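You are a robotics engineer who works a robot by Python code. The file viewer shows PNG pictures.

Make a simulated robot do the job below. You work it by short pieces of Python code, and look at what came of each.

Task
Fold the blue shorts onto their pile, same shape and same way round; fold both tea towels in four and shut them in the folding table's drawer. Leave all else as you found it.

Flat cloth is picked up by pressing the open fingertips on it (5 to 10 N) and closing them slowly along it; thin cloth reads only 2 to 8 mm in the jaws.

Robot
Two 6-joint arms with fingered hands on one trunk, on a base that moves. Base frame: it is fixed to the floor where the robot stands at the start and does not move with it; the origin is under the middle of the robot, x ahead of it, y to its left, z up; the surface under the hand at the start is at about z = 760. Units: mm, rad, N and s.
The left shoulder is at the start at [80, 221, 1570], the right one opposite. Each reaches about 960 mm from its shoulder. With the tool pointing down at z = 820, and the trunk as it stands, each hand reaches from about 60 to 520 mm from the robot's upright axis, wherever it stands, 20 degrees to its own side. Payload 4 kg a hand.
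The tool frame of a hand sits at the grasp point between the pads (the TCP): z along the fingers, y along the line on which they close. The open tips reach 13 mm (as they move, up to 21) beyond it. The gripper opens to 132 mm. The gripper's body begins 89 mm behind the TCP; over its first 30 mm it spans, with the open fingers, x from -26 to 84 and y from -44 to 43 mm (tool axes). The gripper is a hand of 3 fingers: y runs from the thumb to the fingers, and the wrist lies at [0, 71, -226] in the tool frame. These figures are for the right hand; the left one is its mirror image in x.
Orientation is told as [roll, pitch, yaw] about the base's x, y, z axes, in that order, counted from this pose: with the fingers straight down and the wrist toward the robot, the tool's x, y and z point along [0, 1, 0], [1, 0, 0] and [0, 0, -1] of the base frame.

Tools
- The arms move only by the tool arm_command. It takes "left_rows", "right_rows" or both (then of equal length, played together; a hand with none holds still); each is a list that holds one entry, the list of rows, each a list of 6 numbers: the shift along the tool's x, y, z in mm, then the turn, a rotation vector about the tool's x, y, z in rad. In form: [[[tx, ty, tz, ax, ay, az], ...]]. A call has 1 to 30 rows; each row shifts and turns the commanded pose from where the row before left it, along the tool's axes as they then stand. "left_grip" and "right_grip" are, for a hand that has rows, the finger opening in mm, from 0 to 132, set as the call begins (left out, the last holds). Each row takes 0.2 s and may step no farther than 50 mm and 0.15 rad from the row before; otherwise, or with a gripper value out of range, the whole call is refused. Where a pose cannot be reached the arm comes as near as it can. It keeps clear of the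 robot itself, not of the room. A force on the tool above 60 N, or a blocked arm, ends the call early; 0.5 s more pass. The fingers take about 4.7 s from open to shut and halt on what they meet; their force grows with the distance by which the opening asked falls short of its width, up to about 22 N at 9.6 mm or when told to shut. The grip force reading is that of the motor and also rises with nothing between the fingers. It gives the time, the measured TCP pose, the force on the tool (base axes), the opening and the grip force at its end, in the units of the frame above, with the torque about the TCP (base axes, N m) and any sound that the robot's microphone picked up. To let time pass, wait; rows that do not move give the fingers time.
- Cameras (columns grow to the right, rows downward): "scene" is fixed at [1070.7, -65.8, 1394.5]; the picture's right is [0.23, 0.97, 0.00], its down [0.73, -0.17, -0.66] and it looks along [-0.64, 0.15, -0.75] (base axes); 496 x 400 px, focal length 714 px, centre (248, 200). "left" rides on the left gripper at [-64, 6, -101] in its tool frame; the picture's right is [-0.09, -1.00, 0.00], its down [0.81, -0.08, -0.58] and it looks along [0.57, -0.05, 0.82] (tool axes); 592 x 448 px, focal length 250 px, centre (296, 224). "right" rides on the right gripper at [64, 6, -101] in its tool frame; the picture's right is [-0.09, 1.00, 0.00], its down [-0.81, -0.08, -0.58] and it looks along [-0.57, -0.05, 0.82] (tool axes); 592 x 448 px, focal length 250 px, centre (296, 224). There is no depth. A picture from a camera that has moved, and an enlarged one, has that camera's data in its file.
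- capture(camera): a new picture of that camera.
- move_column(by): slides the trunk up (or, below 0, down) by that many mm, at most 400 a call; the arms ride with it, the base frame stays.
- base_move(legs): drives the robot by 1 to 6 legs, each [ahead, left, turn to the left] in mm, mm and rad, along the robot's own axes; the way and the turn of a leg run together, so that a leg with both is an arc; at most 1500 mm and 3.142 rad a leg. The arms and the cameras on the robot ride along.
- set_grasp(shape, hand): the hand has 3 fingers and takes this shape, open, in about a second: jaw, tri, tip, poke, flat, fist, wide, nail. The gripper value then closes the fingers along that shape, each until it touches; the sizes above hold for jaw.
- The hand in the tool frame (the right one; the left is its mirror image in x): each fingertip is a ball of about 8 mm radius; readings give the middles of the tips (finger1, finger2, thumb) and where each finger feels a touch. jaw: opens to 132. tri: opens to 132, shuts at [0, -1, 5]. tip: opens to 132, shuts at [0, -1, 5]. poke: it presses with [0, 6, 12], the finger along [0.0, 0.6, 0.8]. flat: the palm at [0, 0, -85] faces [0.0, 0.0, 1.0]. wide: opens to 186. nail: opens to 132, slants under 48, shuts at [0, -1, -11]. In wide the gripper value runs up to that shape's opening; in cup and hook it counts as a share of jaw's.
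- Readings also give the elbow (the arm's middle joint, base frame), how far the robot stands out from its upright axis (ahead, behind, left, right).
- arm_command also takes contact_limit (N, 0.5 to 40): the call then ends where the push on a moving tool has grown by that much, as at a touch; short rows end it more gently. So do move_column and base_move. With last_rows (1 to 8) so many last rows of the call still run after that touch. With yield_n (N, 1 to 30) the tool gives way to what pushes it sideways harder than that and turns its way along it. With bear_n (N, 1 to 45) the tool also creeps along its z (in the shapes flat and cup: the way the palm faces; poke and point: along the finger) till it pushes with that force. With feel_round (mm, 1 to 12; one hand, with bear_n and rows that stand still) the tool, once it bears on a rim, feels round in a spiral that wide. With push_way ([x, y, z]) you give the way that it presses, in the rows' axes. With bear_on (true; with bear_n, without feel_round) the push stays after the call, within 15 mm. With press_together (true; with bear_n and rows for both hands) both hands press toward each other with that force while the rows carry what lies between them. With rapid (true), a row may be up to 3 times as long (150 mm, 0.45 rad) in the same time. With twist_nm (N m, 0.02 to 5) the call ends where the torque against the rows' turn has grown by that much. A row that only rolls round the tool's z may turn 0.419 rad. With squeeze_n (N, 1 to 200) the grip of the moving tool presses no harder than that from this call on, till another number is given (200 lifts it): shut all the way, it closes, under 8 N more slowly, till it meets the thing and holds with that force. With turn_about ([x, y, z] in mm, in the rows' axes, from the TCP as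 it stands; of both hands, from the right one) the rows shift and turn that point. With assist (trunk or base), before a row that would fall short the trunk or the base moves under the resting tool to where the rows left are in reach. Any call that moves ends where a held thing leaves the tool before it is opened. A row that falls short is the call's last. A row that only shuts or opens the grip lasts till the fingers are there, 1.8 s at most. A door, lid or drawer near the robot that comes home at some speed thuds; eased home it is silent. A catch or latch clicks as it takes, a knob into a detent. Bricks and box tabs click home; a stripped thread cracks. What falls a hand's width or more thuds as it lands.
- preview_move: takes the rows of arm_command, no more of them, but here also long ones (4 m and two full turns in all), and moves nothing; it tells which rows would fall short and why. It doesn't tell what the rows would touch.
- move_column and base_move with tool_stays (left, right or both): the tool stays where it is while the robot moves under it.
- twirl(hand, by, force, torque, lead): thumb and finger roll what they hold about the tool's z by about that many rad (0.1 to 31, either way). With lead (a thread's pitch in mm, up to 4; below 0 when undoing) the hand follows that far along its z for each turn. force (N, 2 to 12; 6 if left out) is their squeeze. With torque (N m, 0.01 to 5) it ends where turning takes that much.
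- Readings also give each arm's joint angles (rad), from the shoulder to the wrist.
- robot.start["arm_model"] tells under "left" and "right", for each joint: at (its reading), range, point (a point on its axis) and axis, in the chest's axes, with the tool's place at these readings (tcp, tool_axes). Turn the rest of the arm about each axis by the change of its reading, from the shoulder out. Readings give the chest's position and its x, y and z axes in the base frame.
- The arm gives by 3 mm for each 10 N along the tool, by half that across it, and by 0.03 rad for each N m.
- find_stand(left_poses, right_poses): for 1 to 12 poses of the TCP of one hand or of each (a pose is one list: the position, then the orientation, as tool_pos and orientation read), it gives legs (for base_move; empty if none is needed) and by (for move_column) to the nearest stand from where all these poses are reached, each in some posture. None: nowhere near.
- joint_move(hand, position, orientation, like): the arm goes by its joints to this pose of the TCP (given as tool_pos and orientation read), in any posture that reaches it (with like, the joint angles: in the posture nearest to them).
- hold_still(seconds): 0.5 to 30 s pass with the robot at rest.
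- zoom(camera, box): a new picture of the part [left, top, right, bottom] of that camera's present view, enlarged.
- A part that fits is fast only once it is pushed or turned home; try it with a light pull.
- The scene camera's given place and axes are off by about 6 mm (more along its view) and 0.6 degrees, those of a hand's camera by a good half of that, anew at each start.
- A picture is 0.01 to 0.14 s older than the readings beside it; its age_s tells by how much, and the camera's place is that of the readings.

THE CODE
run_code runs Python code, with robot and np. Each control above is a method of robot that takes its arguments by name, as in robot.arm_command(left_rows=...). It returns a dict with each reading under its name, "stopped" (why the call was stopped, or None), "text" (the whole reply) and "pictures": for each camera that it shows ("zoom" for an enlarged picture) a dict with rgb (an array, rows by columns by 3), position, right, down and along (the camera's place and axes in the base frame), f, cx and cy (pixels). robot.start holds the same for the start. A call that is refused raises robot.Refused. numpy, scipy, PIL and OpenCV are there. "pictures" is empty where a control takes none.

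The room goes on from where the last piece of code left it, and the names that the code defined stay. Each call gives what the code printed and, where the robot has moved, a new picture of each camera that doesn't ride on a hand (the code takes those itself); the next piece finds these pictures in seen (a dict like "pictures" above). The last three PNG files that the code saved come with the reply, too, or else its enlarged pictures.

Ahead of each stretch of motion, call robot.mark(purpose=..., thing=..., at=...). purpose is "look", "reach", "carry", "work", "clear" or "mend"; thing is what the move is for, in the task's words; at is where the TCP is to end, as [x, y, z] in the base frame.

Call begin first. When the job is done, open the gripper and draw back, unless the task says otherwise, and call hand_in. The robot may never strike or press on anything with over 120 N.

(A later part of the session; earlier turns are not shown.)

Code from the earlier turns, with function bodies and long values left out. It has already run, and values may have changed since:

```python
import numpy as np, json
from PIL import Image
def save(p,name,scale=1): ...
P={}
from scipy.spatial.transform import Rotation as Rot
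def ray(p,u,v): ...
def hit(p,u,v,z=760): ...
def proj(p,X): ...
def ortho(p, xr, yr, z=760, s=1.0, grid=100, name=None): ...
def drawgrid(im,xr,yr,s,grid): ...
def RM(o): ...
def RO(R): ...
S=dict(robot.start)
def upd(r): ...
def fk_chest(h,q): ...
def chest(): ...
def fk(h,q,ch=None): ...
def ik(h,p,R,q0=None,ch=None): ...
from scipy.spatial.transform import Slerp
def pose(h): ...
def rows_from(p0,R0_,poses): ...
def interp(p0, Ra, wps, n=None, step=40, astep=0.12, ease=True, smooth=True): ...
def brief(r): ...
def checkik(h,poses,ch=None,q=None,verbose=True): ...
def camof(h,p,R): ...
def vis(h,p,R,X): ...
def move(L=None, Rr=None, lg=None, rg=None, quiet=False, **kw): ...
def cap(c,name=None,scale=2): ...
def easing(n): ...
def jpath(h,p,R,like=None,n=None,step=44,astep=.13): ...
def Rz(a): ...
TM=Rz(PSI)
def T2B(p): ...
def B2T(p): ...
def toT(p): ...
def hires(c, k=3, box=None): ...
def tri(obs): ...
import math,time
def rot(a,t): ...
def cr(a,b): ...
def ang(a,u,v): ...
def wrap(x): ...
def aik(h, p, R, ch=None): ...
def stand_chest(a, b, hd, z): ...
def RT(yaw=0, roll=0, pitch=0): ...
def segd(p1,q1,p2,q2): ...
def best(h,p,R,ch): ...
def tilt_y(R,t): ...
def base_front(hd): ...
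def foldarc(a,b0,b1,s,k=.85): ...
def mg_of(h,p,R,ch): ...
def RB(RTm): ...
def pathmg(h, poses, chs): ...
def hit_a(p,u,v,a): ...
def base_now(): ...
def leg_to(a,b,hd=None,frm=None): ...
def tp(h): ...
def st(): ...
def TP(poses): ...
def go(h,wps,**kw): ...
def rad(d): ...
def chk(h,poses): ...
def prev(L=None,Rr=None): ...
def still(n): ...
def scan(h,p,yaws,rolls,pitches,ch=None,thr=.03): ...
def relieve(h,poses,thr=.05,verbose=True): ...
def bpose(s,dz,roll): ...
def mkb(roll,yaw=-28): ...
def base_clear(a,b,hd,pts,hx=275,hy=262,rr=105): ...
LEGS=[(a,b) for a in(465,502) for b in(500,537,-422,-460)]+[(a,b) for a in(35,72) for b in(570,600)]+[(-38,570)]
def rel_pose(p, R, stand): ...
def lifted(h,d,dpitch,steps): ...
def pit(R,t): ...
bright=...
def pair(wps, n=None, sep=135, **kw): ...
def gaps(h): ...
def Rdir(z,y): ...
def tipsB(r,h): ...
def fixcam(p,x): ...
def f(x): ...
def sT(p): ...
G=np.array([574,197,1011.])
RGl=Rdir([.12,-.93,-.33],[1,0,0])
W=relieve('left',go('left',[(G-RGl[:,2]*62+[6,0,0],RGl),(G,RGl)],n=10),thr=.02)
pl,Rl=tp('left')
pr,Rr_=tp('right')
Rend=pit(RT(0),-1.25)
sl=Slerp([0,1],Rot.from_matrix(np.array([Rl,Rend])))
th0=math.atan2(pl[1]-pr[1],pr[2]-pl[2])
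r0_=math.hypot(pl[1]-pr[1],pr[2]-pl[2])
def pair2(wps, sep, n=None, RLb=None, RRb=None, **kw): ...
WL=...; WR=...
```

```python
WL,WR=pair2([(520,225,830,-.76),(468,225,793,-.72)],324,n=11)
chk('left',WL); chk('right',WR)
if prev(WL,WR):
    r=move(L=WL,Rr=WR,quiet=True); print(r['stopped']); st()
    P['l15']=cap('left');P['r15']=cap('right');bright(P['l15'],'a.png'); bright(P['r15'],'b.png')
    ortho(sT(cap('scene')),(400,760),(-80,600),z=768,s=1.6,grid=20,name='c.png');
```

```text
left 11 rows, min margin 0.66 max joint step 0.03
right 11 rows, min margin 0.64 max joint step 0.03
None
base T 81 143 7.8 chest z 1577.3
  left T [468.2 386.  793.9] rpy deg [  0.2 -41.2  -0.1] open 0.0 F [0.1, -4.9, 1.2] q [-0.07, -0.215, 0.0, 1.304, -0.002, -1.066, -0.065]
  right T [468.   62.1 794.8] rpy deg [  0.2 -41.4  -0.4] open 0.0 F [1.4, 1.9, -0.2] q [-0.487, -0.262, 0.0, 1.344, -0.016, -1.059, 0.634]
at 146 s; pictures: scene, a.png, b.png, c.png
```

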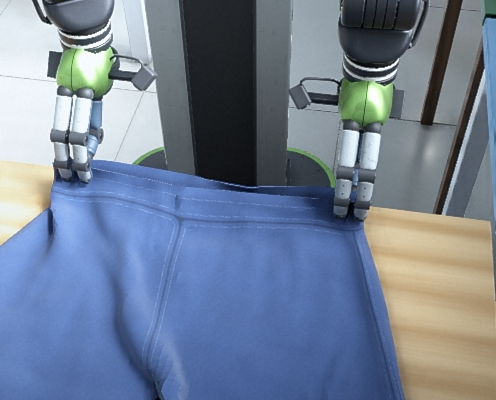

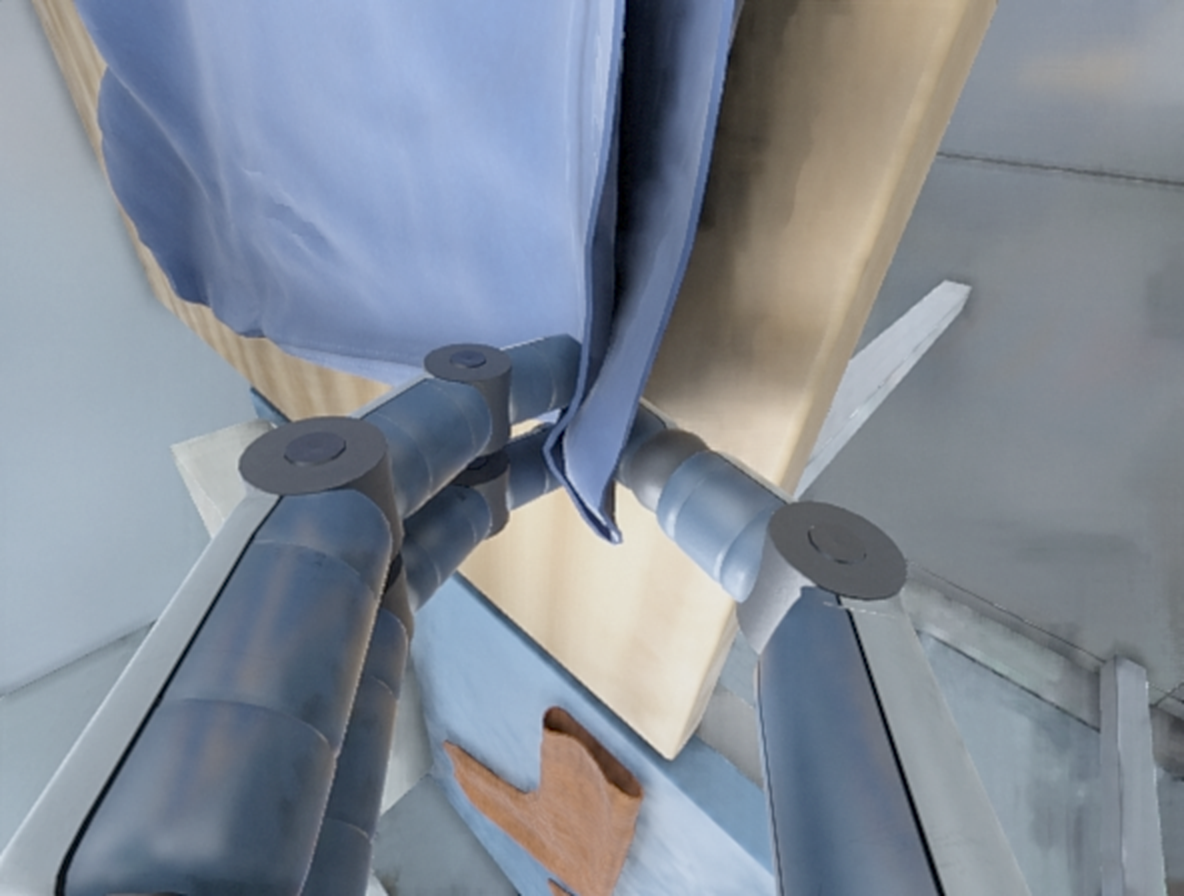

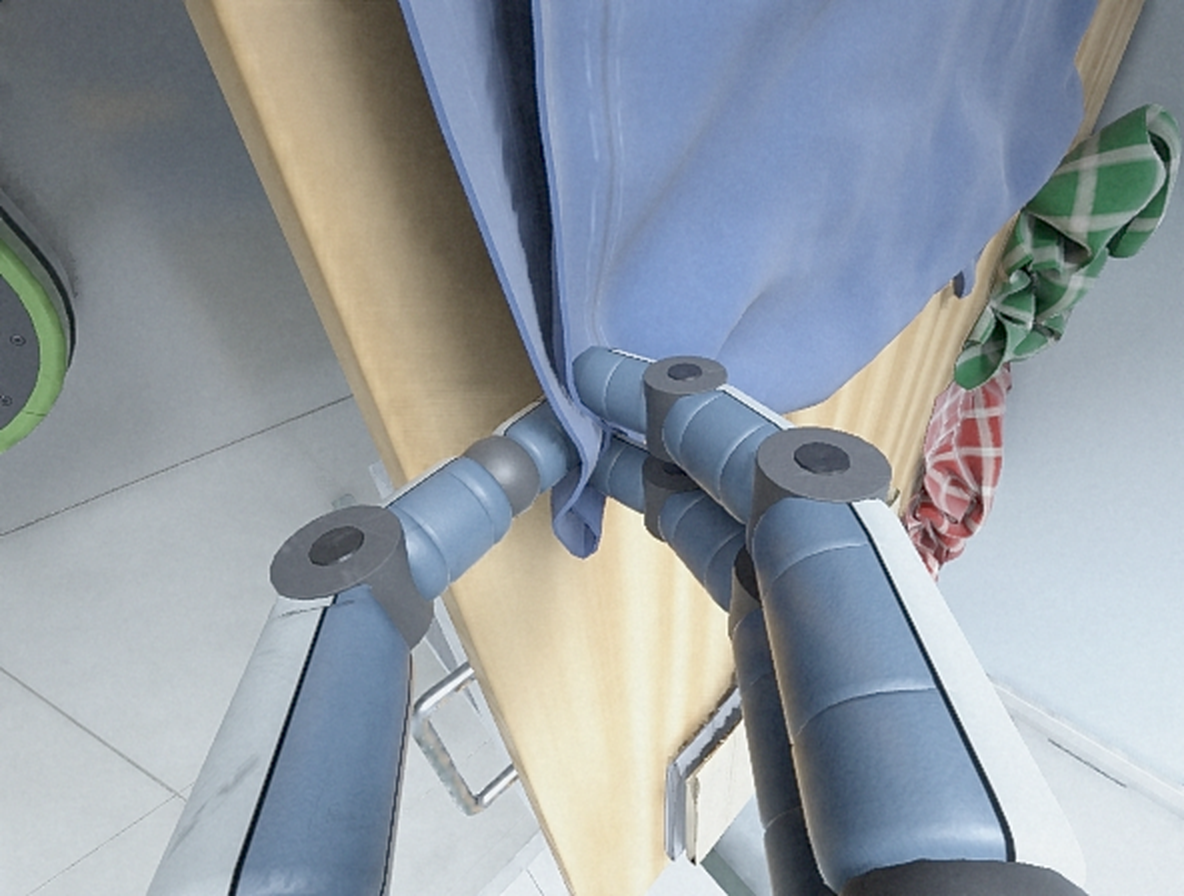

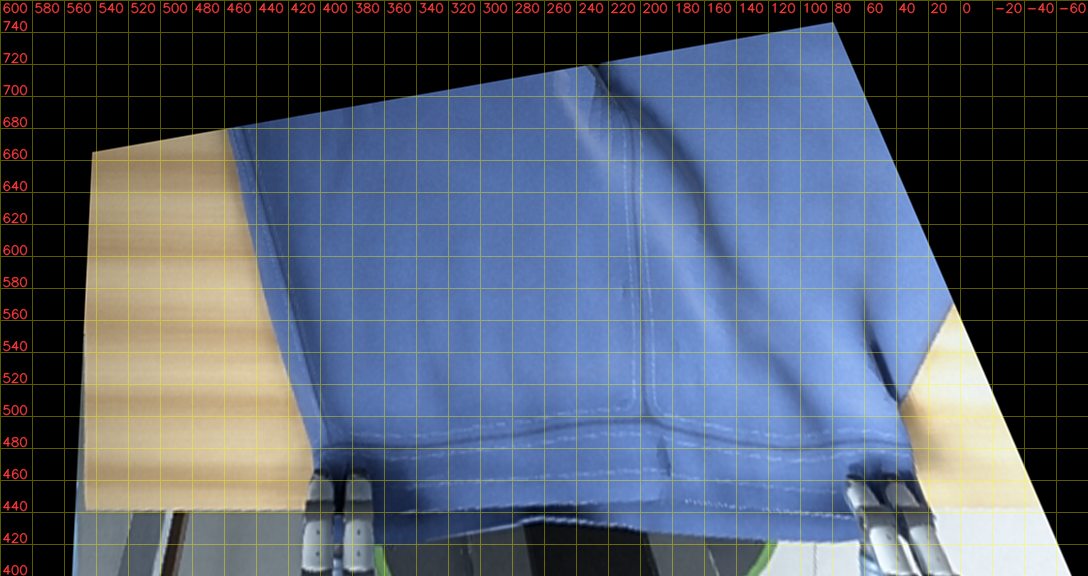

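```python
pl,Rl=tp('left'); pr,Rr_=tp('right')
WL=TP([(pl,Rl)]*2+[(pl+[-5,2,0],Rl),(pl+[-18,6,0],Rl),(pl+[-36,10,4],Rl),(pl+[-52,12,18],Rl),(pl+[-60,12,45],Rl),(pl+[-58,10,70],Rl),(pl+[-55,8,82],Rl)])
WR=TP([(pr,Rr_)]*2+[(pr+[-5,-2,0],Rr_),(pr+[-18,-6,0],Rr_),(pr+[-36,-10,4],Rr_),(pr+[-52,-12,18],Rr_),(pr+[-60,-12,45],Rr_),(pr+[-55,-10,75],Rr_)])
WR+=TP(interp(pr+[-55,-10,75],Rr_,[(np.array([560,110,1030.]),RT(rad(-45),pitch=-.5)),(np.array([810,215,1140.]),RT(rad(-90),pitch=-.2))],n=17,ease=True))
chk('left',WL); chk('right',WR)
if prev(WL,WR):
    robot.mark(purpose='clear',thing='blue shorts',at=T2B([810,215,1140]).tolist())
    r=move(L=WL,Rr=WR,lg=24,rg=24,quiet=True); print(r['stopped']); st()
    P['r16']=hires('right',3); bright(P['r16'],'a.png',g=.8,sc=.66)
    im=ortho(toT(P['r16']),(400,1050),(-160,600),z=768,s=1.6,grid=50); Image.fromarray((255*(im/255.)**.75).astype('uint8')).save('b.png')
```

```text
left 9 rows, min margin 0.71 max joint step 0.13
right 25 rows, min margin 0.32 max joint step 0.16
None
base T 81 143 7.8 chest z 1577.3
  left T [411.9 395.4 875.4] rpy deg [  0.1 -41.1  -0.1] open 25.8 F [0.9, -0.2, 1.0] q [-0.002, -0.459, 0.0, 1.747, 0.0, -1.267, -0.133]
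  right T [ 810.6  218.2 1134.4] rpy deg [ 10.8  -0.4 -89.9] open 25.3 F [-1.1, 0.0, -0.4] q [-0.223, 0.712, 0.0, 1.084, 0.59, -1.391, 1.871]
at 152 s; pictures: scene, a.png, b.png
```

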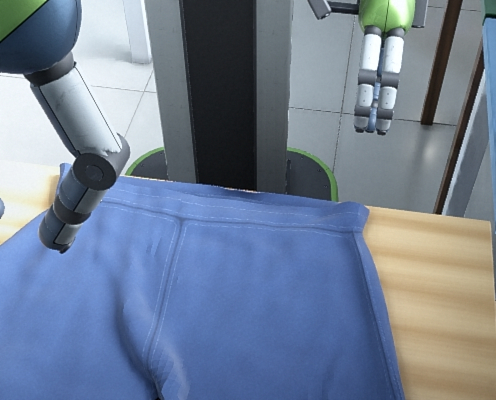

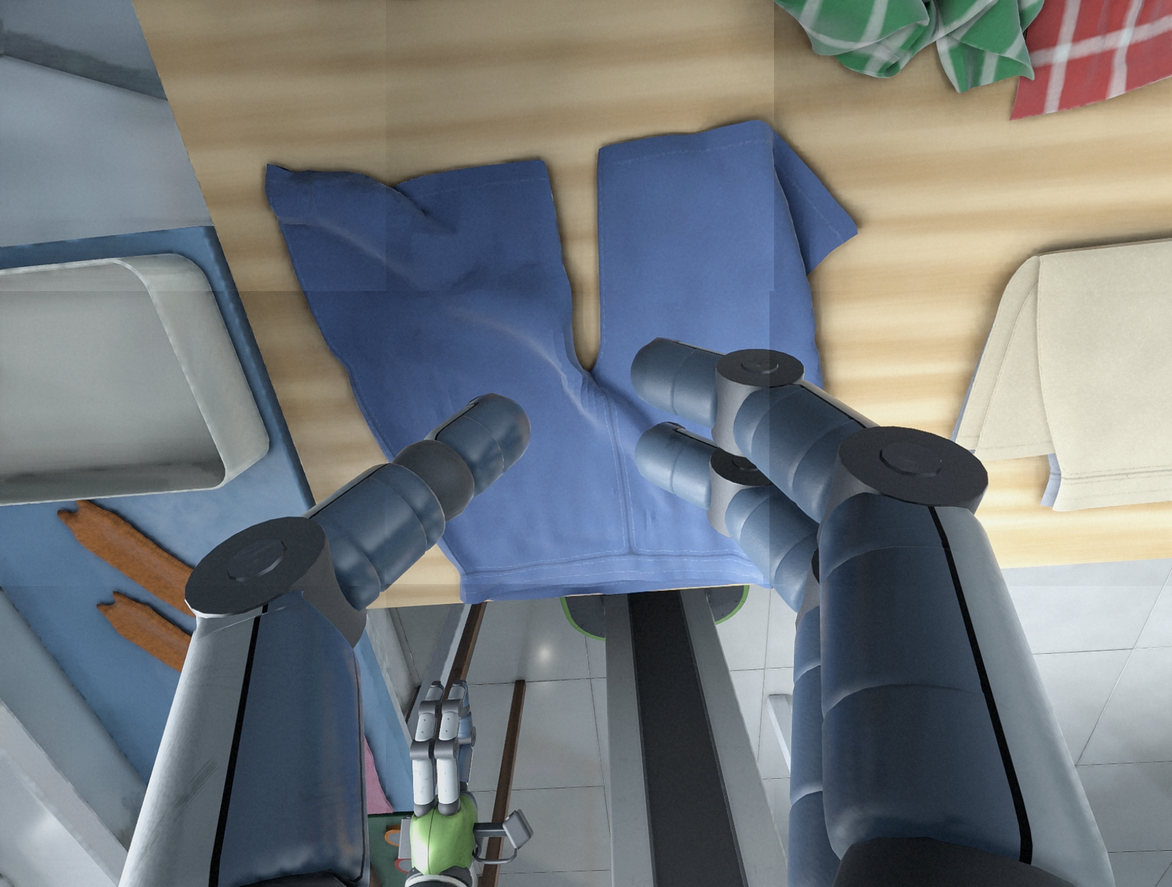

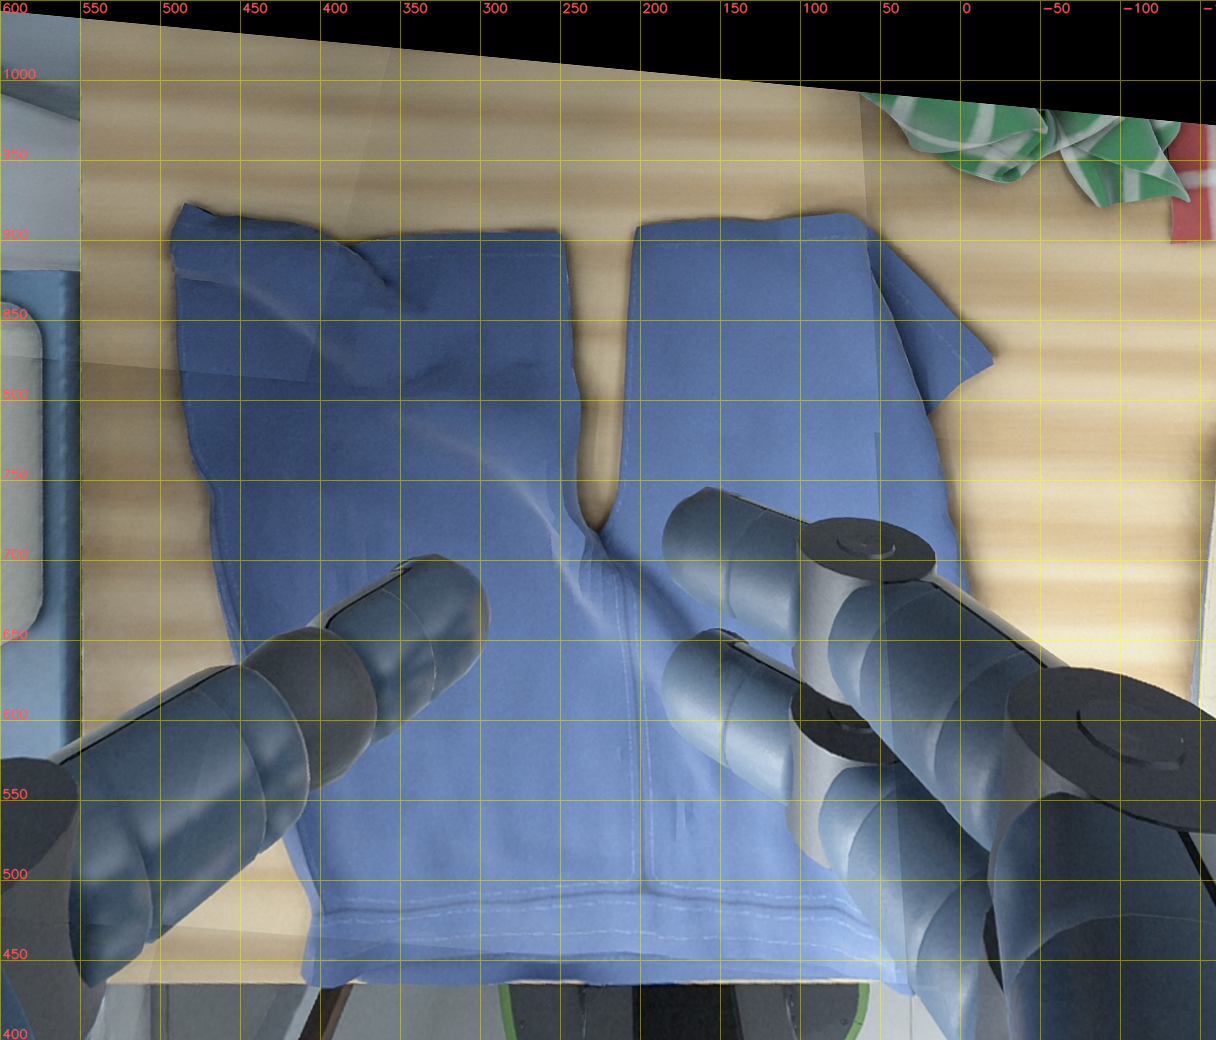

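```python
a=ortho(toT(P['r16']),(740,960),(330,560),z=768,s=3,grid=20); b=ortho(toT(P['r16']),(740,960),(-60,130),z=768,s=3,grid=20)
Image.fromarray((255*(np.hstack([a,b])/255.)**.65).astype('uint8')).save('a.png')
def tri_path(a0,b0,a1,b1,bc,hgt,ss):
    out=[]
    for s in ss:
        if s<=.5: t=2*s; out.append(np.array([a0+(a1-a0)*s,b0+(bc-b0)*t,778+hgt*t]))
        else: t=2*s-1; out.append(np.array([a0+(a1-a0)*s,bc+(b1-bc)*t,778+hgt*(1-t)]))
    return out
ss=np.linspace(0,1,9)
for hd,a,b in[(24,300,140),(24,340,130),(30,340,140),(36,340,130),(36,300,160),(45,300,150)]:
  for zc in[1430,1470,1510]:
    ch=stand_chest(a,b,rad(hd),zc)
    pr_=tri_path(830,5,885,500,225,280,ss); pl_=tri_path(470,58,475,380,222,160,ss)
    mr=[mg_of('right',p,RT(rad(-160+55*min(1,2*s)),pitch=-.3*s,roll=-.15*s),ch) for p,s in zip(pr_,ss)]
    ml=[mg_of('left',p,RT(rad(0),pitch=-min(.65,1.6*s)+.3*max(0,s-.5),roll=-.6*s),ch) for p,s in zip(pl_,ss)]
    ma=mg_of('left',[897,525,778],RT(rad(0),pitch=-.55),ch)
    print(hd,a,b,zc,'clr',round(base_clear(a,b,rad(hd),LEGS)),'R',np.round(mr,2),'L',np.round(ml,2),'a',round(ma,2))
```

```text
24 300 140 1430 clr 60 R [ 0.28  0.34  0.4   0.46  0.28  0.52  0.48  0.42 -9.  ] L [0.06 0.09 0.18 0.27 0.1  0.21 0.27 0.15 0.08] a 0.33
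24 300 140 1470 clr 60 R [ 0.32  0.38  0.44  0.51  0.39  0.55  0.5   0.43 -9.  ] L [0.17 0.19 0.29 0.38 0.22 0.33 0.37 0.25 0.19] a -9
24 300 140 1510 clr 60 R [ 0.38  0.43  0.48  0.54  0.5   0.58  0.52  0.46 -9.  ] L [0.29 0.3  0.4  0.5  0.34 0.46 0.46 0.35 0.3 ] a -9
24 340 130 1430 clr 56 R [ 0.23  0.28  0.34  0.37  0.28  0.45  0.4   0.33 -9.  ] L [0.09 0.13 0.24 0.22 0.06 0.17 0.26 0.12 0.06] a 0.52
24 340 130 1470 clr 56 R [ 0.27  0.31  0.37  0.44  0.39  0.47  0.41  0.33 -9.  ] L [0.19 0.23 0.35 0.33 0.18 0.29 0.36 0.22 0.16] a 0.38
24 340 130 1510 clr 56 R [ 0.32  0.35  0.4   0.47  0.5   0.5   0.43  0.33 -9.  ] L [0.3  0.34 0.46 0.41 0.3  0.35 0.43 0.32 0.27] a -9
30 340 140 1430 clr 45 R [0.38 0.39 0.38 0.3  0.25 0.47 0.41 0.33 0.19] L [0.07 0.1  0.2  0.25 0.09 0.19 0.28 0.14 0.07] a 0.51
30 340 140 1470 clr 45 R [ 0.43  0.43  0.45  0.38  0.35  0.49  0.42  0.33 -9.  ] L [0.18 0.21 0.31 0.36 0.2  0.31 0.37 0.24 0.18] a -9
30 340 140 1510 clr 45 R [ 0.49  0.48  0.49  0.47  0.42  0.52  0.44  0.34 -9.  ] L [0.29 0.31 0.42 0.41 0.32 0.41 0.46 0.34 0.29] a -9
36 340 130 1430 clr 59 R [0.44 0.43 0.34 0.25 0.24 0.46 0.4  0.32 0.18] L [0.04 0.06 0.16 0.25 0.1  0.21 0.21 0.11 0.05] a -9
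36 340 130 1470 clr 59 R [0.49 0.47 0.44 0.33 0.3  0.48 0.41 0.32 0.1 ] L [0.14 0.17 0.27 0.37 0.21 0.33 0.31 0.21 0.16] a -9
36 340 130 1510 clr 59 R [ 0.56  0.53  0.51  0.43  0.37  0.51  0.42  0.32 -9.  ] L [0.26 0.28 0.38 0.46 0.33 0.46 0.4  0.31 0.27] a -9
36 300 160 1430 clr 60 R [0.54 0.55 0.41 0.32 0.21 0.5  0.52 0.44 0.33] L [0.06 0.05 0.13 0.27 0.18 0.27 0.26 0.17 0.11] a -9
36 300 160 1470 clr 60 R [0.6  0.6  0.51 0.4  0.33 0.59 0.54 0.46 0.31] L [0.17 0.16 0.24 0.39 0.29 0.39 0.36 0.27 0.22] a -9
36 300 160 1510 clr 60 R [ 0.68  0.66  0.62  0.49  0.43  0.63  0.56  0.47 -9.  ] L [0.3  0.27 0.35 0.49 0.4  0.51 0.45 0.37 0.33] a -9
45 300 150 1430 clr 89 R [0.65 0.53 0.37 0.26 0.19 0.43 0.52 0.44 0.33] L [0.02 0.01 0.08 0.22 0.19 0.21 0.18 0.12 0.09] a -9
45 300 150 1470 clr 89 R [0.72 0.65 0.47 0.34 0.28 0.51 0.54 0.45 0.32] L [0.14 0.12 0.19 0.34 0.31 0.32 0.28 0.23 0.2 ] a -9
45 300 150 1510 clr 89 R [0.8  0.76 0.58 0.44 0.36 0.6  0.57 0.47 0.17] L [0.28 0.23 0.31 0.45 0.42 0.43 0.38 0.33 0.31] a -9
at 152 s; pictures: a.png
```

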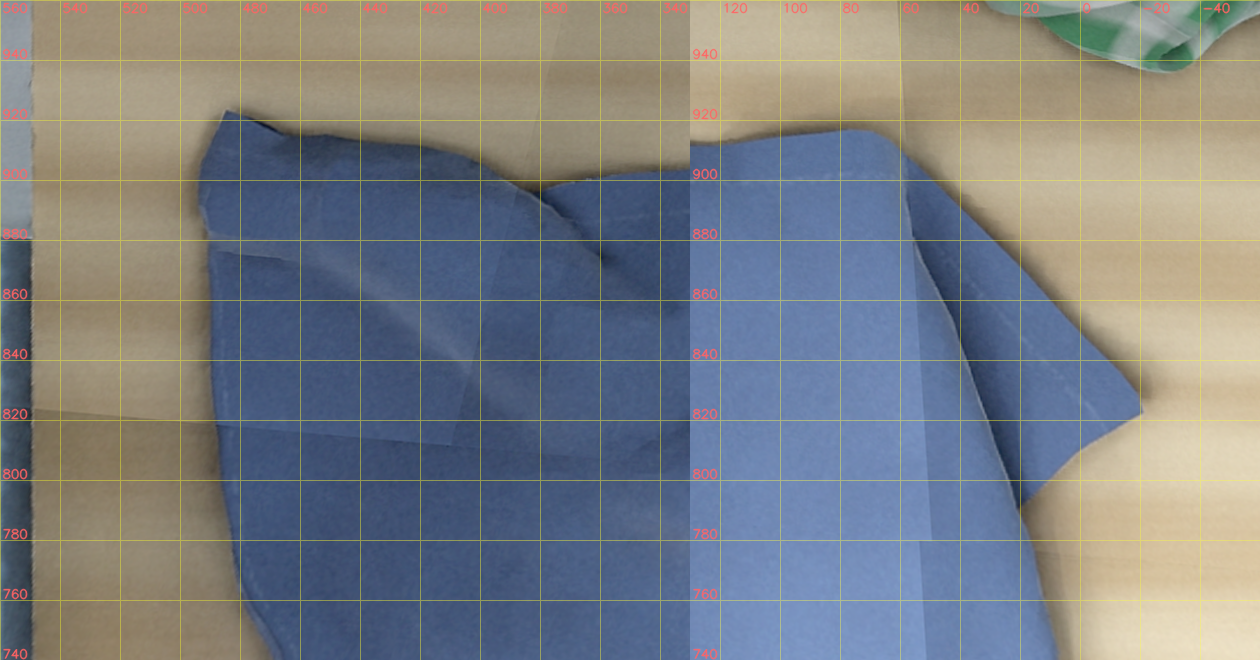

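```python
def prev_at(stand,zc,L=None,Rr=None):
    dz=S['chest position'][2]-zc; a={}
    def cv(ws): 
        o=[]
        for p,R in ws:
            q,Q=rel_pose(p,R,stand); o.append((T2B(q+[0,0,dz]),TM@Q))
        return o
    if L is not None: a['left_rows']=[rows_from(*pose('left'),cv(L))]
    if Rr is not None: a['right_rows']=[rows_from(*pose('right'),cv(Rr))]
    t=robot.preview_move(**a)['text']; print([l for l in t.split('\n') if 'fingertips' not in l])
ST=(305,160,rad(36))
L=[(np.array([480,150,860.]),RT(rad(10),pitch=-.45)),(np.array([470,58,790.]),RT(rad(0))),(np.array([470,58,776.]),RT(0)),(np.array([472,222,938.]),RT(0,pitch=-.65,roll=-.3)),(np.array([475,380,795.]),RT(0,pitch=-.5,roll=-.6))]
Rr=[(np.array([850,100,950.]),RT(rad(-110))),(np.array([830,5,790.]),RT(rad(-150))),(np.array([830,5,776.]),RT(rad(-150))),(np.array([860,225,1058.]),RT(rad(-105),pitch=-.15,roll=-.1)),(np.array([885,500,790.]),RT(rad(-105),pitch=-.3,roll=-.15))]
prev_at(ST,1460,L,Rr)
```

```text
['left hand would fall short: row 2 (row 2: the arm would meet the other arm; short by 60.0 mm and 0.244 rad; another posture of the arm reaches the last pose; with assist the robot looks for a place from which the rows are in reach)', 'right hand would fall short: row 2 (row 2: the arm would meet the other arm; short by 101.0 mm and 0.384 rad; another posture of the arm reaches the last pose; with assist the robot looks for a place from which the rows are in reach)']
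at 152 s; pictures: scene
```

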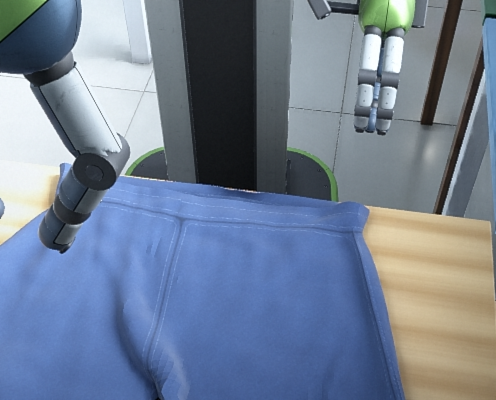

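```python
for ST,zc,yl in[((305,160,36),1490,70),((290,150,36),1490,70),((270,150,40),1480,70),((270,150,40),1480,30),((290,150,30),1450,70)]:
    s_=(ST[0],ST[1],rad(ST[2])); ch=stand_chest(*s_,zc)
    L=[(np.array([480,150,860.]),RT(rad(yl),pitch=-.35)),(np.array([470,58,790.]),RT(rad(yl))),(np.array([470,58,776.]),RT(rad(yl))),(np.array([472,222,938.]),RT(rad(yl*.6),pitch=-.65,roll=-.2)),(np.array([475,380,795.]),RT(rad(yl*.3),pitch=-.5,roll=-.4))]
    print(ST,zc,yl,'clr',round(base_clear(*s_,LEGS)),[round(float(mg_of('left',*w,ch)),2) for w in L],[round(float(mg_of('right',*w,ch)),2) for w in Rr],'drag',round(float(mg_of('right',[895,525,778],RT(rad(-100),pitch=-.35,roll=.2),ch)),2))
    print('   d',np.linalg.norm(aik('left',*L[2],ch)[0][3]-aik('right',*Rr[2],ch)[0][2]).round())
    prev_at(s_,zc,L,Rr)
```

```text
(305, 160, 36) 1490 70 clr 56 [0.49, 0.44, 0.44, 0.34, 0.24] [0.43, 0.85, 0.88, 0.37, 0.29] drag 0.22
   d 149.0
['every row is in reach']
(290, 150, 36) 1490 70 clr 74 [0.56, 0.48, 0.48, 0.36, 0.23] [0.45, 0.8, 0.83, 0.38, -9.0] drag -9.0
   d 157.0
['right hand would fall short: row 5 (row 5: the arm is stretched; short by 9.0 mm and 0.0 rad; the last pose is in reach with the trunk moved by -100.0 mm; with assist the robot looks for a place from which the rows are in reach)']
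(270, 150, 40) 1480 70 clr 99 [0.59, 0.49, 0.49, 0.38, 0.21] [0.4, 0.82, 0.85, 0.34, 0.22] drag -9.0
   d 142.0
['every row is in reach']
(270, 150, 40) 1480 30 clr 99 [0.33, 0.36, 0.4, 0.37, 0.24] [0.4, 0.82, 0.85, 0.34, 0.22] drag -9.0
   d 143.0
['every row is in reach']
(290, 150, 30) 1450 70 clr 62 [0.53, 0.53, 0.53, 0.21, 0.13] [0.39, 0.65, 0.67, 0.29, -9.0] drag -9.0
   d 154.0
['every row is in reach']
at 152 s; pictures: scene
```

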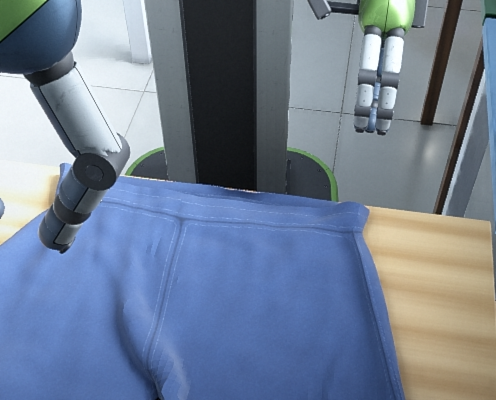

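```python
ST=(305,160,rad(36))
pl=rel_pose([490,240,990],RT(rad(20),pitch=-.5),ST); pr=rel_pose([890,440,1040],RT(rad(-100),pitch=-.3,roll=.1),ST)
print(pl[0],pr[0])
WL=relieve('left',go('left',[pl],n=10),thr=.03); WR=go('right',[pr],n=10); chk('left',WL); chk('right',WR)
if prev(WL,WR):
    robot.mark(purpose='mend',thing='blue shorts',at=T2B([890,440,930]).tolist())
    r=move(L=WL,Rr=WR,lg=45,rg=14,quiet=True); print(r['stopped'])
    r=upd(robot.base_move(legs=[leg_to(*ST)])); print(r['stopped'])
    r=upd(robot.move_column(by=-110)); print(r['stopped']); st()
    P['r17']=cap('right'); bright(P['r17'],'a.png')
    im=ortho(toT(P['r17']),(700,980),(300,580),z=772,s=3,grid=20); Image.fromarray((255*(im/255.)**.65).astype('uint8')).save('b.png')
```

```text
[281.70755023 126.17431346 990.        ] [ 728.74844524  113.74699731 1040.        ]
left 10 rows, min margin 0.29 max joint step 0.16
right 10 rows, min margin 0.62 max joint step 0.08
None
None
None
base T 302 156 35.7 chest z 1467.3
  left T [487.5 237.4 881.4] rpy deg [-10.6 -26.8  22.4] open 45.2 F [1.5, -1.1, 1.2] q [-1.173, -0.401, 0.0, 2.096, 0.276, -1.712, 0.876]
  right T [888.  436.3 930.5] rpy deg [ 16.    8.7 -99.8] open 13.6 F [0.6, -0.9, 0.3] q [-0.178, 0.183, 0.0, 1.585, 0.314, -0.929, 2.382]
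at 159 s; pictures: scene, a.png, b.png
```

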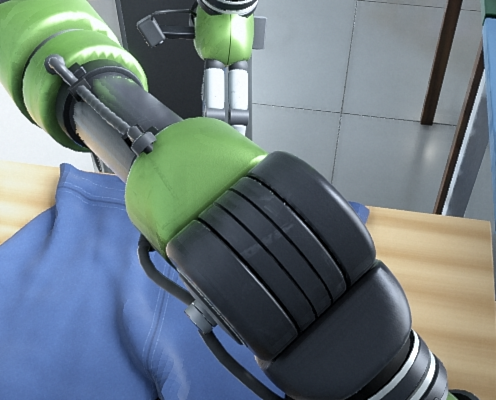

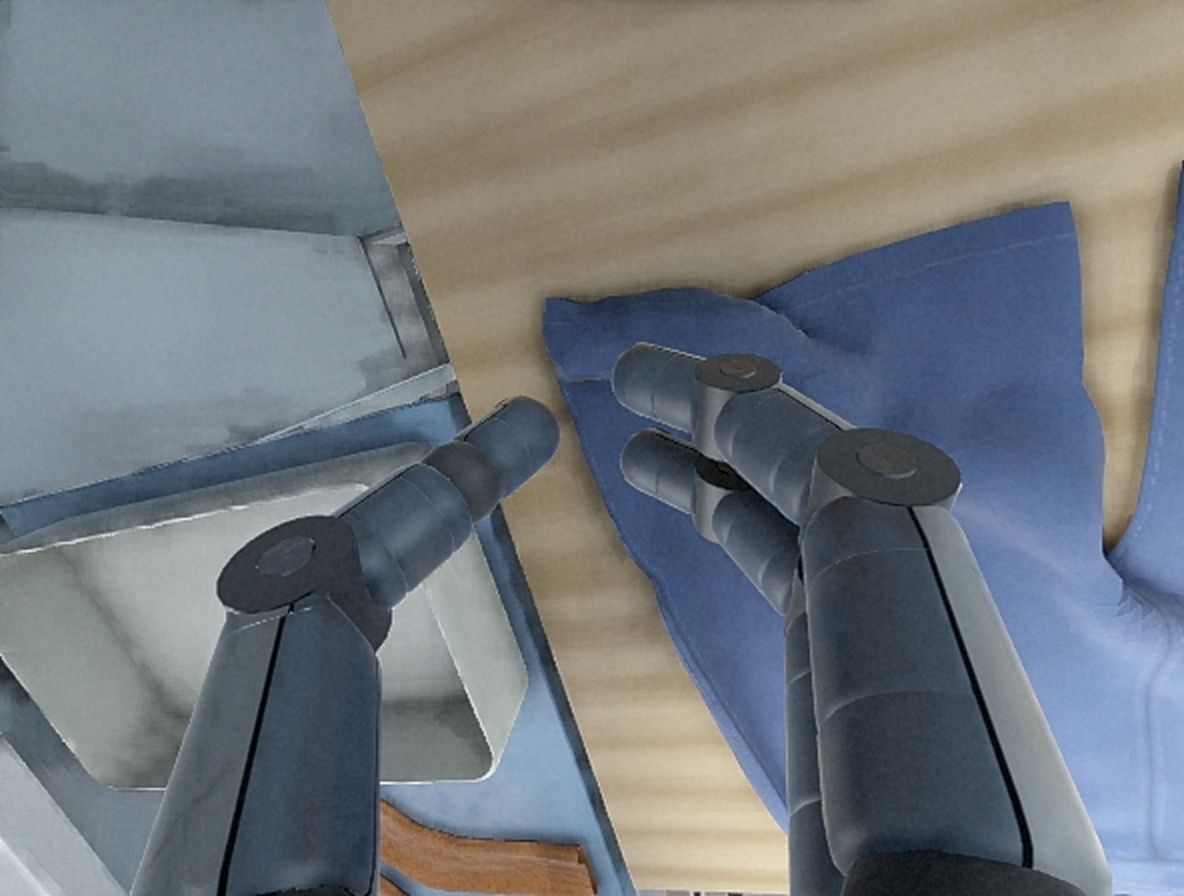

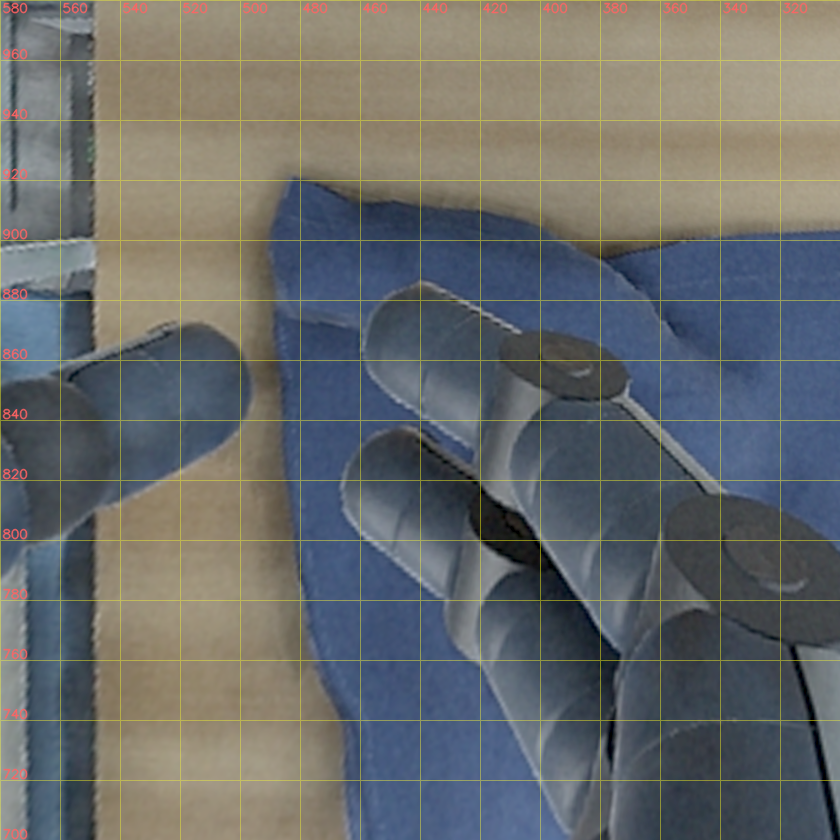

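```python
Rd=RT(rad(-100),pitch=-.3,roll=.15)
W=go('right',[([900,462,830],Rd),([903,467,786],Rd)],n=7); chk('right',W)
pd=np.array([903,467,776.]); print(mg_of('right',T2B(pd+[-6,55,0]),TM@Rd,None))
if prev(None,W):
    r=move(Rr=W,quiet=True); print(r['stopped'])
    r=upd(robot.arm_command(right_rows=still(6),bear_n=4)); print(r['stopped']); st()
    bright(cap('right'),'a.png')
```

```text
right 7 rows, min margin 0.64 max joint step 0.13
0.36765427002873474
None
None
base T 302 156 35.7 chest z 1467.6
  left T [487.3 237.3 880.6] rpy deg [-10.5 -26.8  22.4] open 45.2 F [1.6, -0.9, 1.4] q [-1.173, -0.401, 0.0, 2.093, 0.276, -1.71, 0.876]
  right T [903.8 467.3 781.5] rpy deg [ 15.4  11.4 -99.9] open 13.8 F [-0.5, -1.5, 2.3] q [-0.185, 0.349, 0.0, 0.892, 0.691, -0.426, 1.962]
at 163 s; pictures: scene, a.png
```

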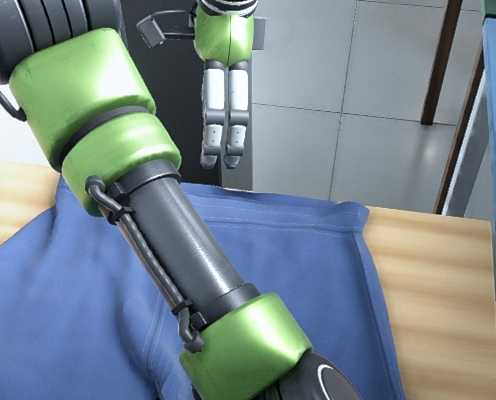

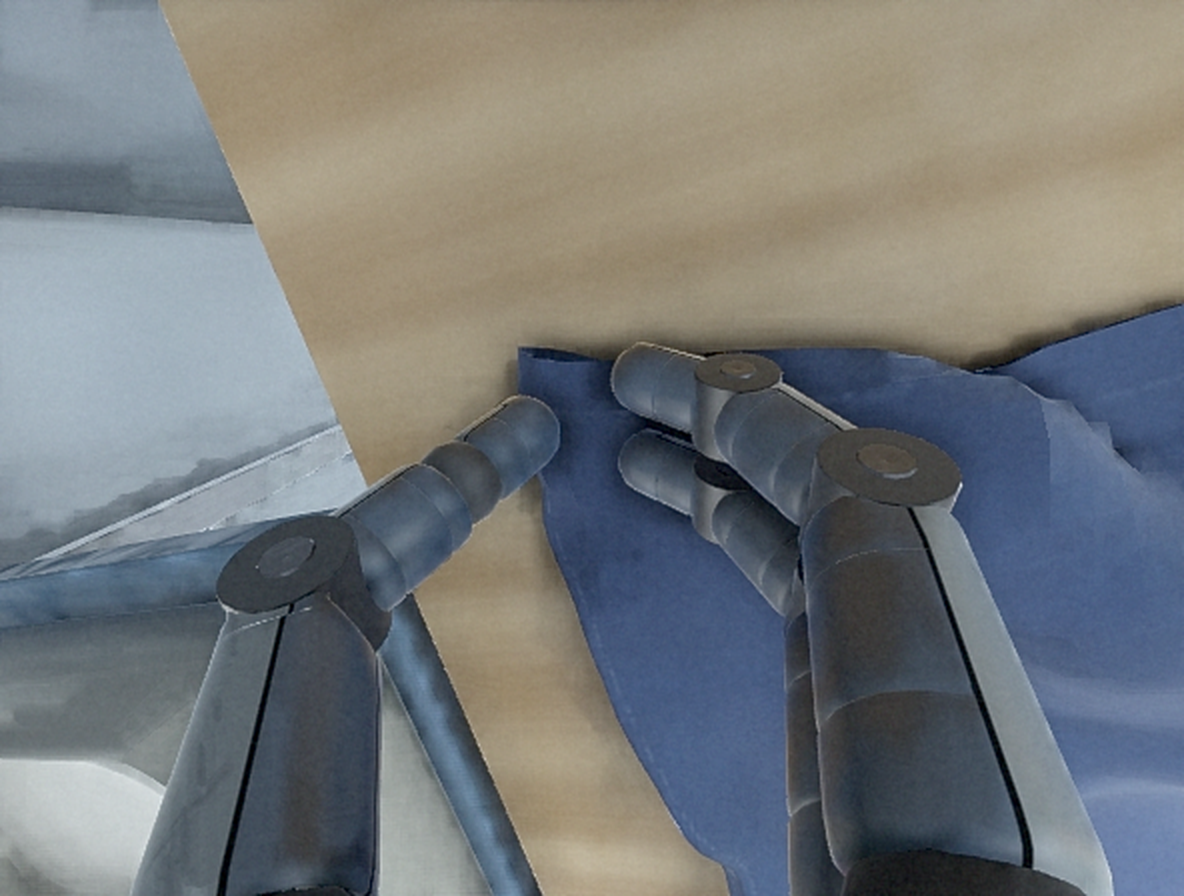

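```python
pr,Rr_=tp('right')
W=go('right',[(pr+[-4,55,0],Rr_)],n=8); chk('right',W)
r=move(Rr=W,bear_n=4,quiet=True); print(r['stopped']); st()
pr,Rr_=tp('right')
W=go('right',[(pr+[0,0,40],Rr_),(np.array([870,400,960.]),RT(rad(-105),pitch=-.2,roll=.1))],n=8); chk('right',W)
r=move(Rr=W,rg=36,quiet=True); print(r['stopped']); st()
P['r18']=cap('right'); bright(P['r18'],'a.png')
im=ortho(toT(P['r18']),(600,980),(100,580),z=768,s=2.5,grid=20); Image.fromarray((255*(im/255.)**.65).astype('uint8')).save('b.png')
```

```text
right 8 rows, min margin 0.4 max joint step 0.05
None
base T 302 156 35.7 chest z 1467.5
  left T [487.2 237.4 880.6] rpy deg [-10.5 -26.8  22.4] open 45.2 F [1.5, -0.8, 1.4] q [-1.175, -0.401, 0.0, 2.093, 0.276, -1.71, 0.876]
  right T [899.1 521.6 782.5] rpy deg [ 15.4  11.3 -99.9] open 13.6 F [-0.8, -2.5, 1.3] q [-0.265, 0.517, 0.0, 0.623, 0.747, -0.302, 1.932]
right 8 rows, min margin 0.51 max joint step 0.18
None
base T 302 156 35.7 chest z 1467.5
  left T [487.5 237.3 880.5] rpy deg [-10.5 -26.8  22.4] open 45.2 F [1.5, -1.0, 1.2] q [-1.173, -0.401, 0.0, 2.091, 0.278, -1.71, 0.874]
  right T [870.  399.5 959.8] rpy deg [   9.4    8.7 -104.8] open 35.9 F [0.0, -0.6, -0.4] q [-0.12, 0.126, 0.0, 1.759, 0.346, -1.087, 2.491]
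at 167 s; pictures: scene, a.png, b.png
```

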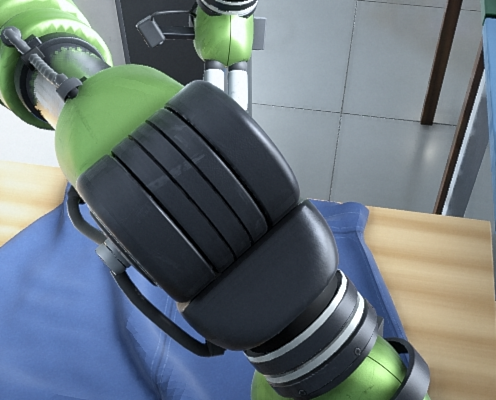

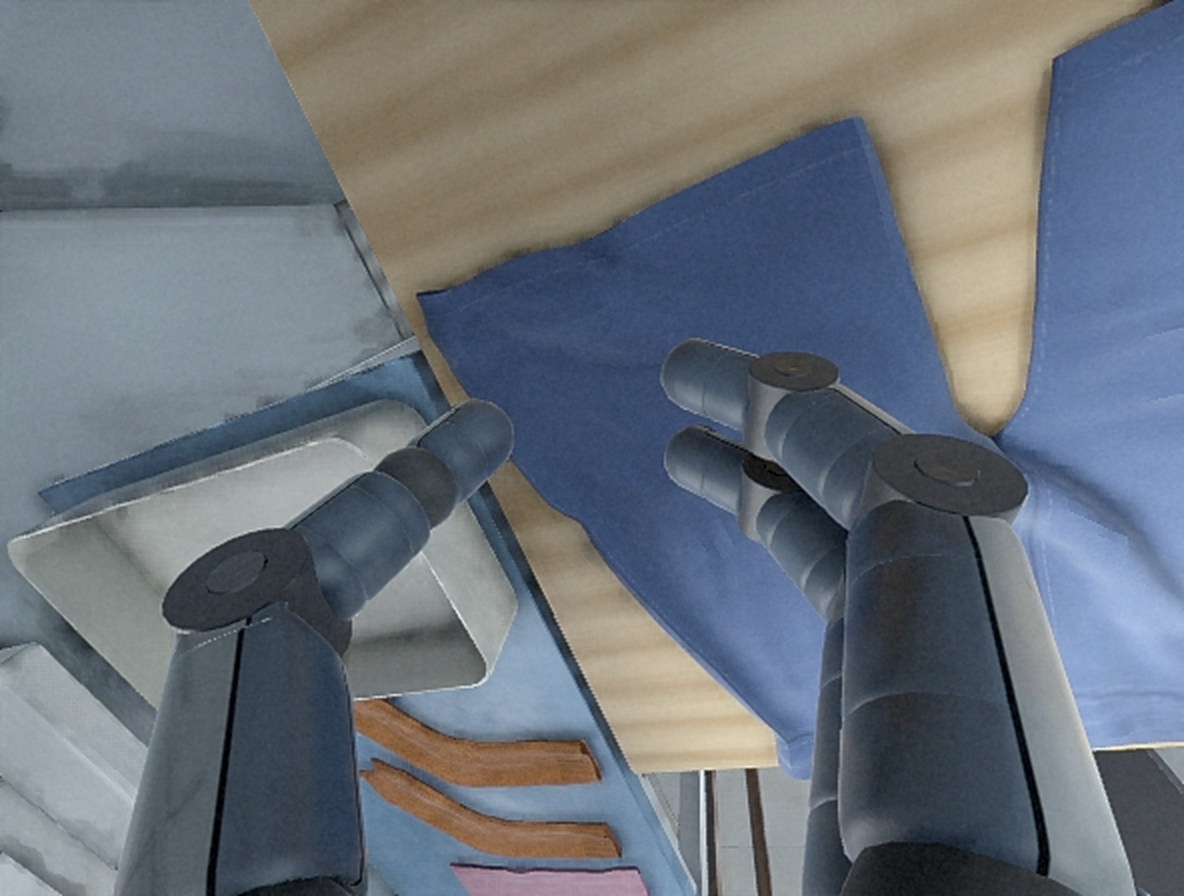

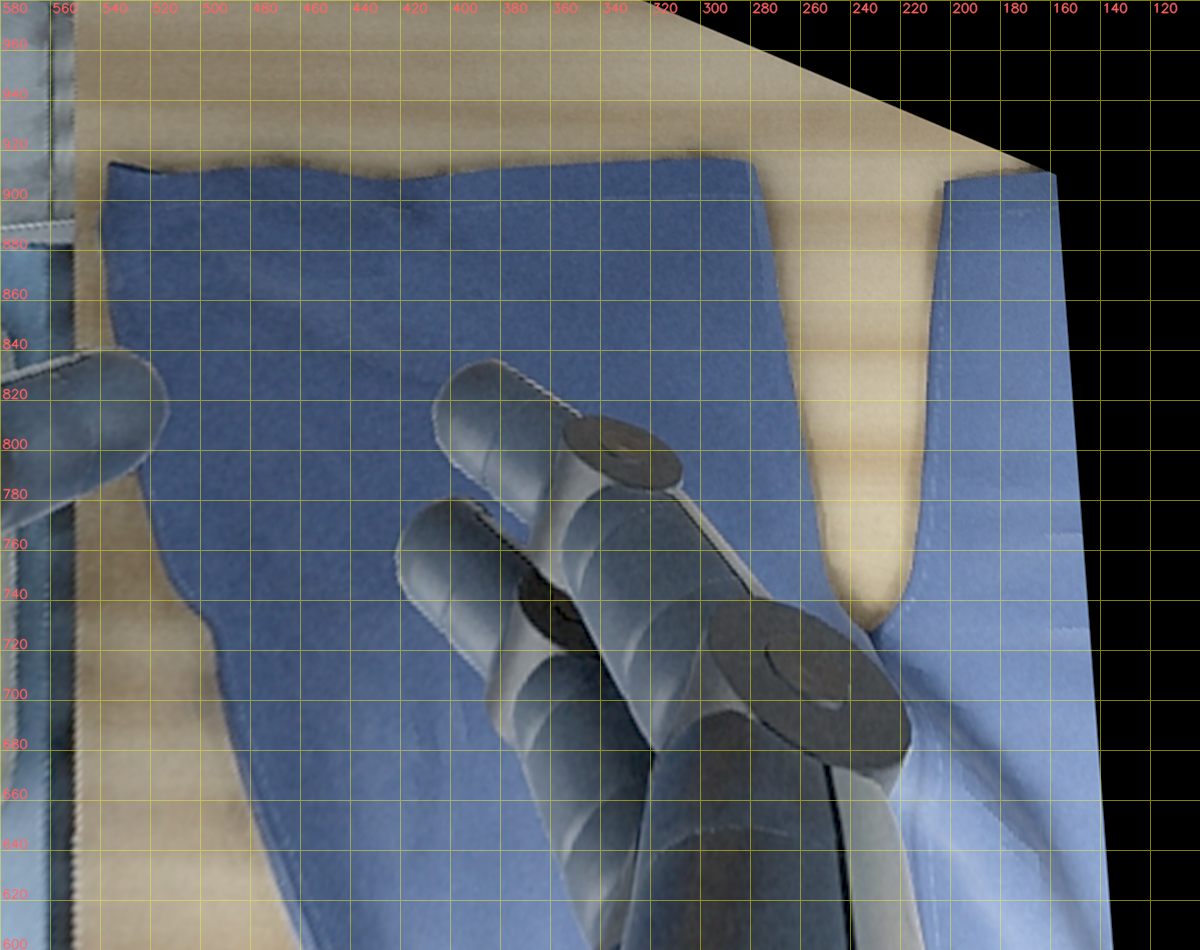

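```python
im=ortho(sT(seen['scene']),(400,620),(-40,200),z=768,s=3,grid=20,name='c.png')
WL=relieve('left',go('left',[([472,64,835],RT(rad(25),pitch=-.12))],n=13),thr=.03)
WR=go('right',[([870,200,930],RT(rad(-120),pitch=-.1)),([846,18,835],RT(rad(-135)))],n=13)
chk('left',WL); chk('right',WR)
if prev(WL,WR):
    robot.mark(purpose='reach',thing='blue shorts',at=T2B([844,16,776]).tolist())
    r=move(L=WL,Rr=WR,quiet=True); print(r['stopped']); st()
    P['l19']=cap('left'); P['r19']=cap('right')
    a=ortho(toT(P['l19']),(400,600),(-40,160),z=768,s=3,grid=20); b=ortho(toT(P['r19']),(740,940),(-60,140),z=768,s=3,grid=20)
    Image.fromarray((255*(np.hstack([a,b])/255.)**.7).astype('uint8')).save('a.png'); bright(P['l19'],'b.png',g=.9,sc=1.5)
```

```text
left 13 rows, min margin 0.24 max joint step 0.06
right 13 rows, min margin 0.51 max joint step 0.09
left hand would fall short: row 11, 12 (row 11: the arm would meet the other arm; short by 16.0 mm and 0.035 rad; the last pose is in reach with the trunk moved by 100.0 mm; with assist the robot looks for a place from which the rows are in reach)
right hand would fall short: row 11, 12 (row 11: the arm would meet the other arm; short by 5.0 mm and 0.0 rad; another posture of the arm reaches the last pose; with assist the robot looks for a place from which the rows are in reach)
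left fingertips at the last pose, as now bent (base frame): [[488.0, -145.0, 833.0], [487.0, -121.0, 832.0], [426.0, -134.0, 827.0]]
right fingertips at the last pose, as now bent (base frame): [[762.0, -348.0, 831.0], [753.0, -326.0, 831.0], [807.0, -318.0, 832.0]]
at 167 s; pictures: scene, c.png
```

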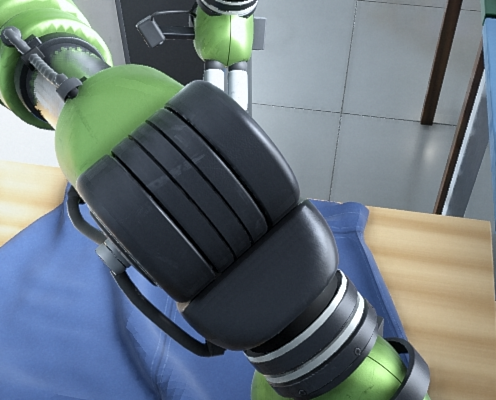

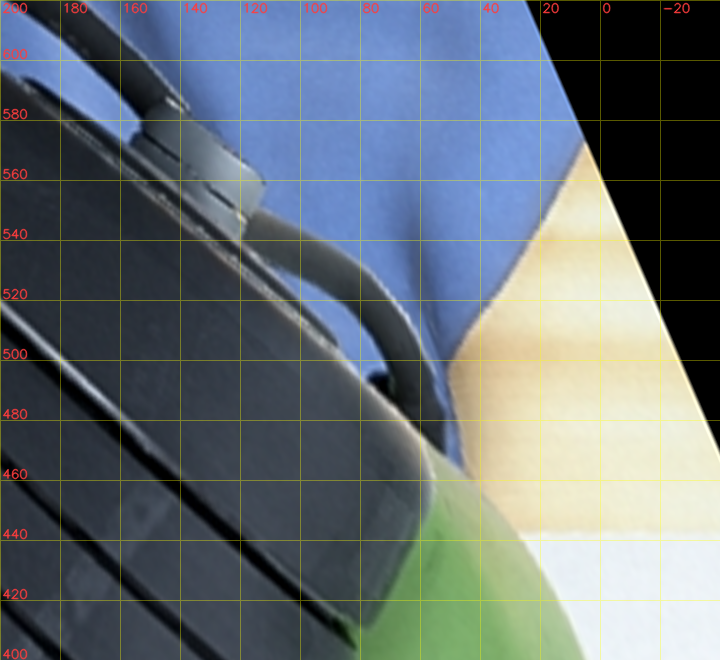

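```python
WL=relieve('left',go('left',[([472,85,822],RT(rad(60),pitch=-.08))],n=13),thr=.03)
chk('left',WL)
if prev(WL,WR):
    robot.mark(purpose='reach',thing='blue shorts',at=T2B([844,16,776]).tolist())
    r=move(L=WL,Rr=WR,quiet=True); print(r['stopped']); st()
    P['l19']=cap('left'); P['r19']=cap('right')
    a=ortho(toT(P['l19']),(400,600),(-40,160),z=768,s=3,grid=20); b=ortho(toT(P['r19']),(740,940),(-60,140),z=768,s=3,grid=20)
    Image.fromarray((255*(np.hstack([a,b])/255.)**.7).astype('uint8')).save('a.png'); bright(P['l19'],'b.png',g=.9,sc=1.5)
```

```text
left 13 rows, min margin 0.3 max joint step 0.09
None
base T 302 156 35.7 chest z 1467.5
  left T [472.2  85.3 821.9] rpy deg [-3.8 -2.1 60. ] open 45.2 F [0.3, 0.1, 0.2] q [-1.375, -0.096, 0.0, 1.658, 0.641, -1.372, 1.705]
  right T [847.4  17.3 836.6] rpy deg [ 1.000e-01 -1.000e-01 -1.347e+02] open 35.9 F [0.0, 0.1, 0.3] q [0.803, -0.199, 0.0, 1.794, 0.599, -1.218, 2.066]
at 171 s; pictures: scene, a.png, b.png
```

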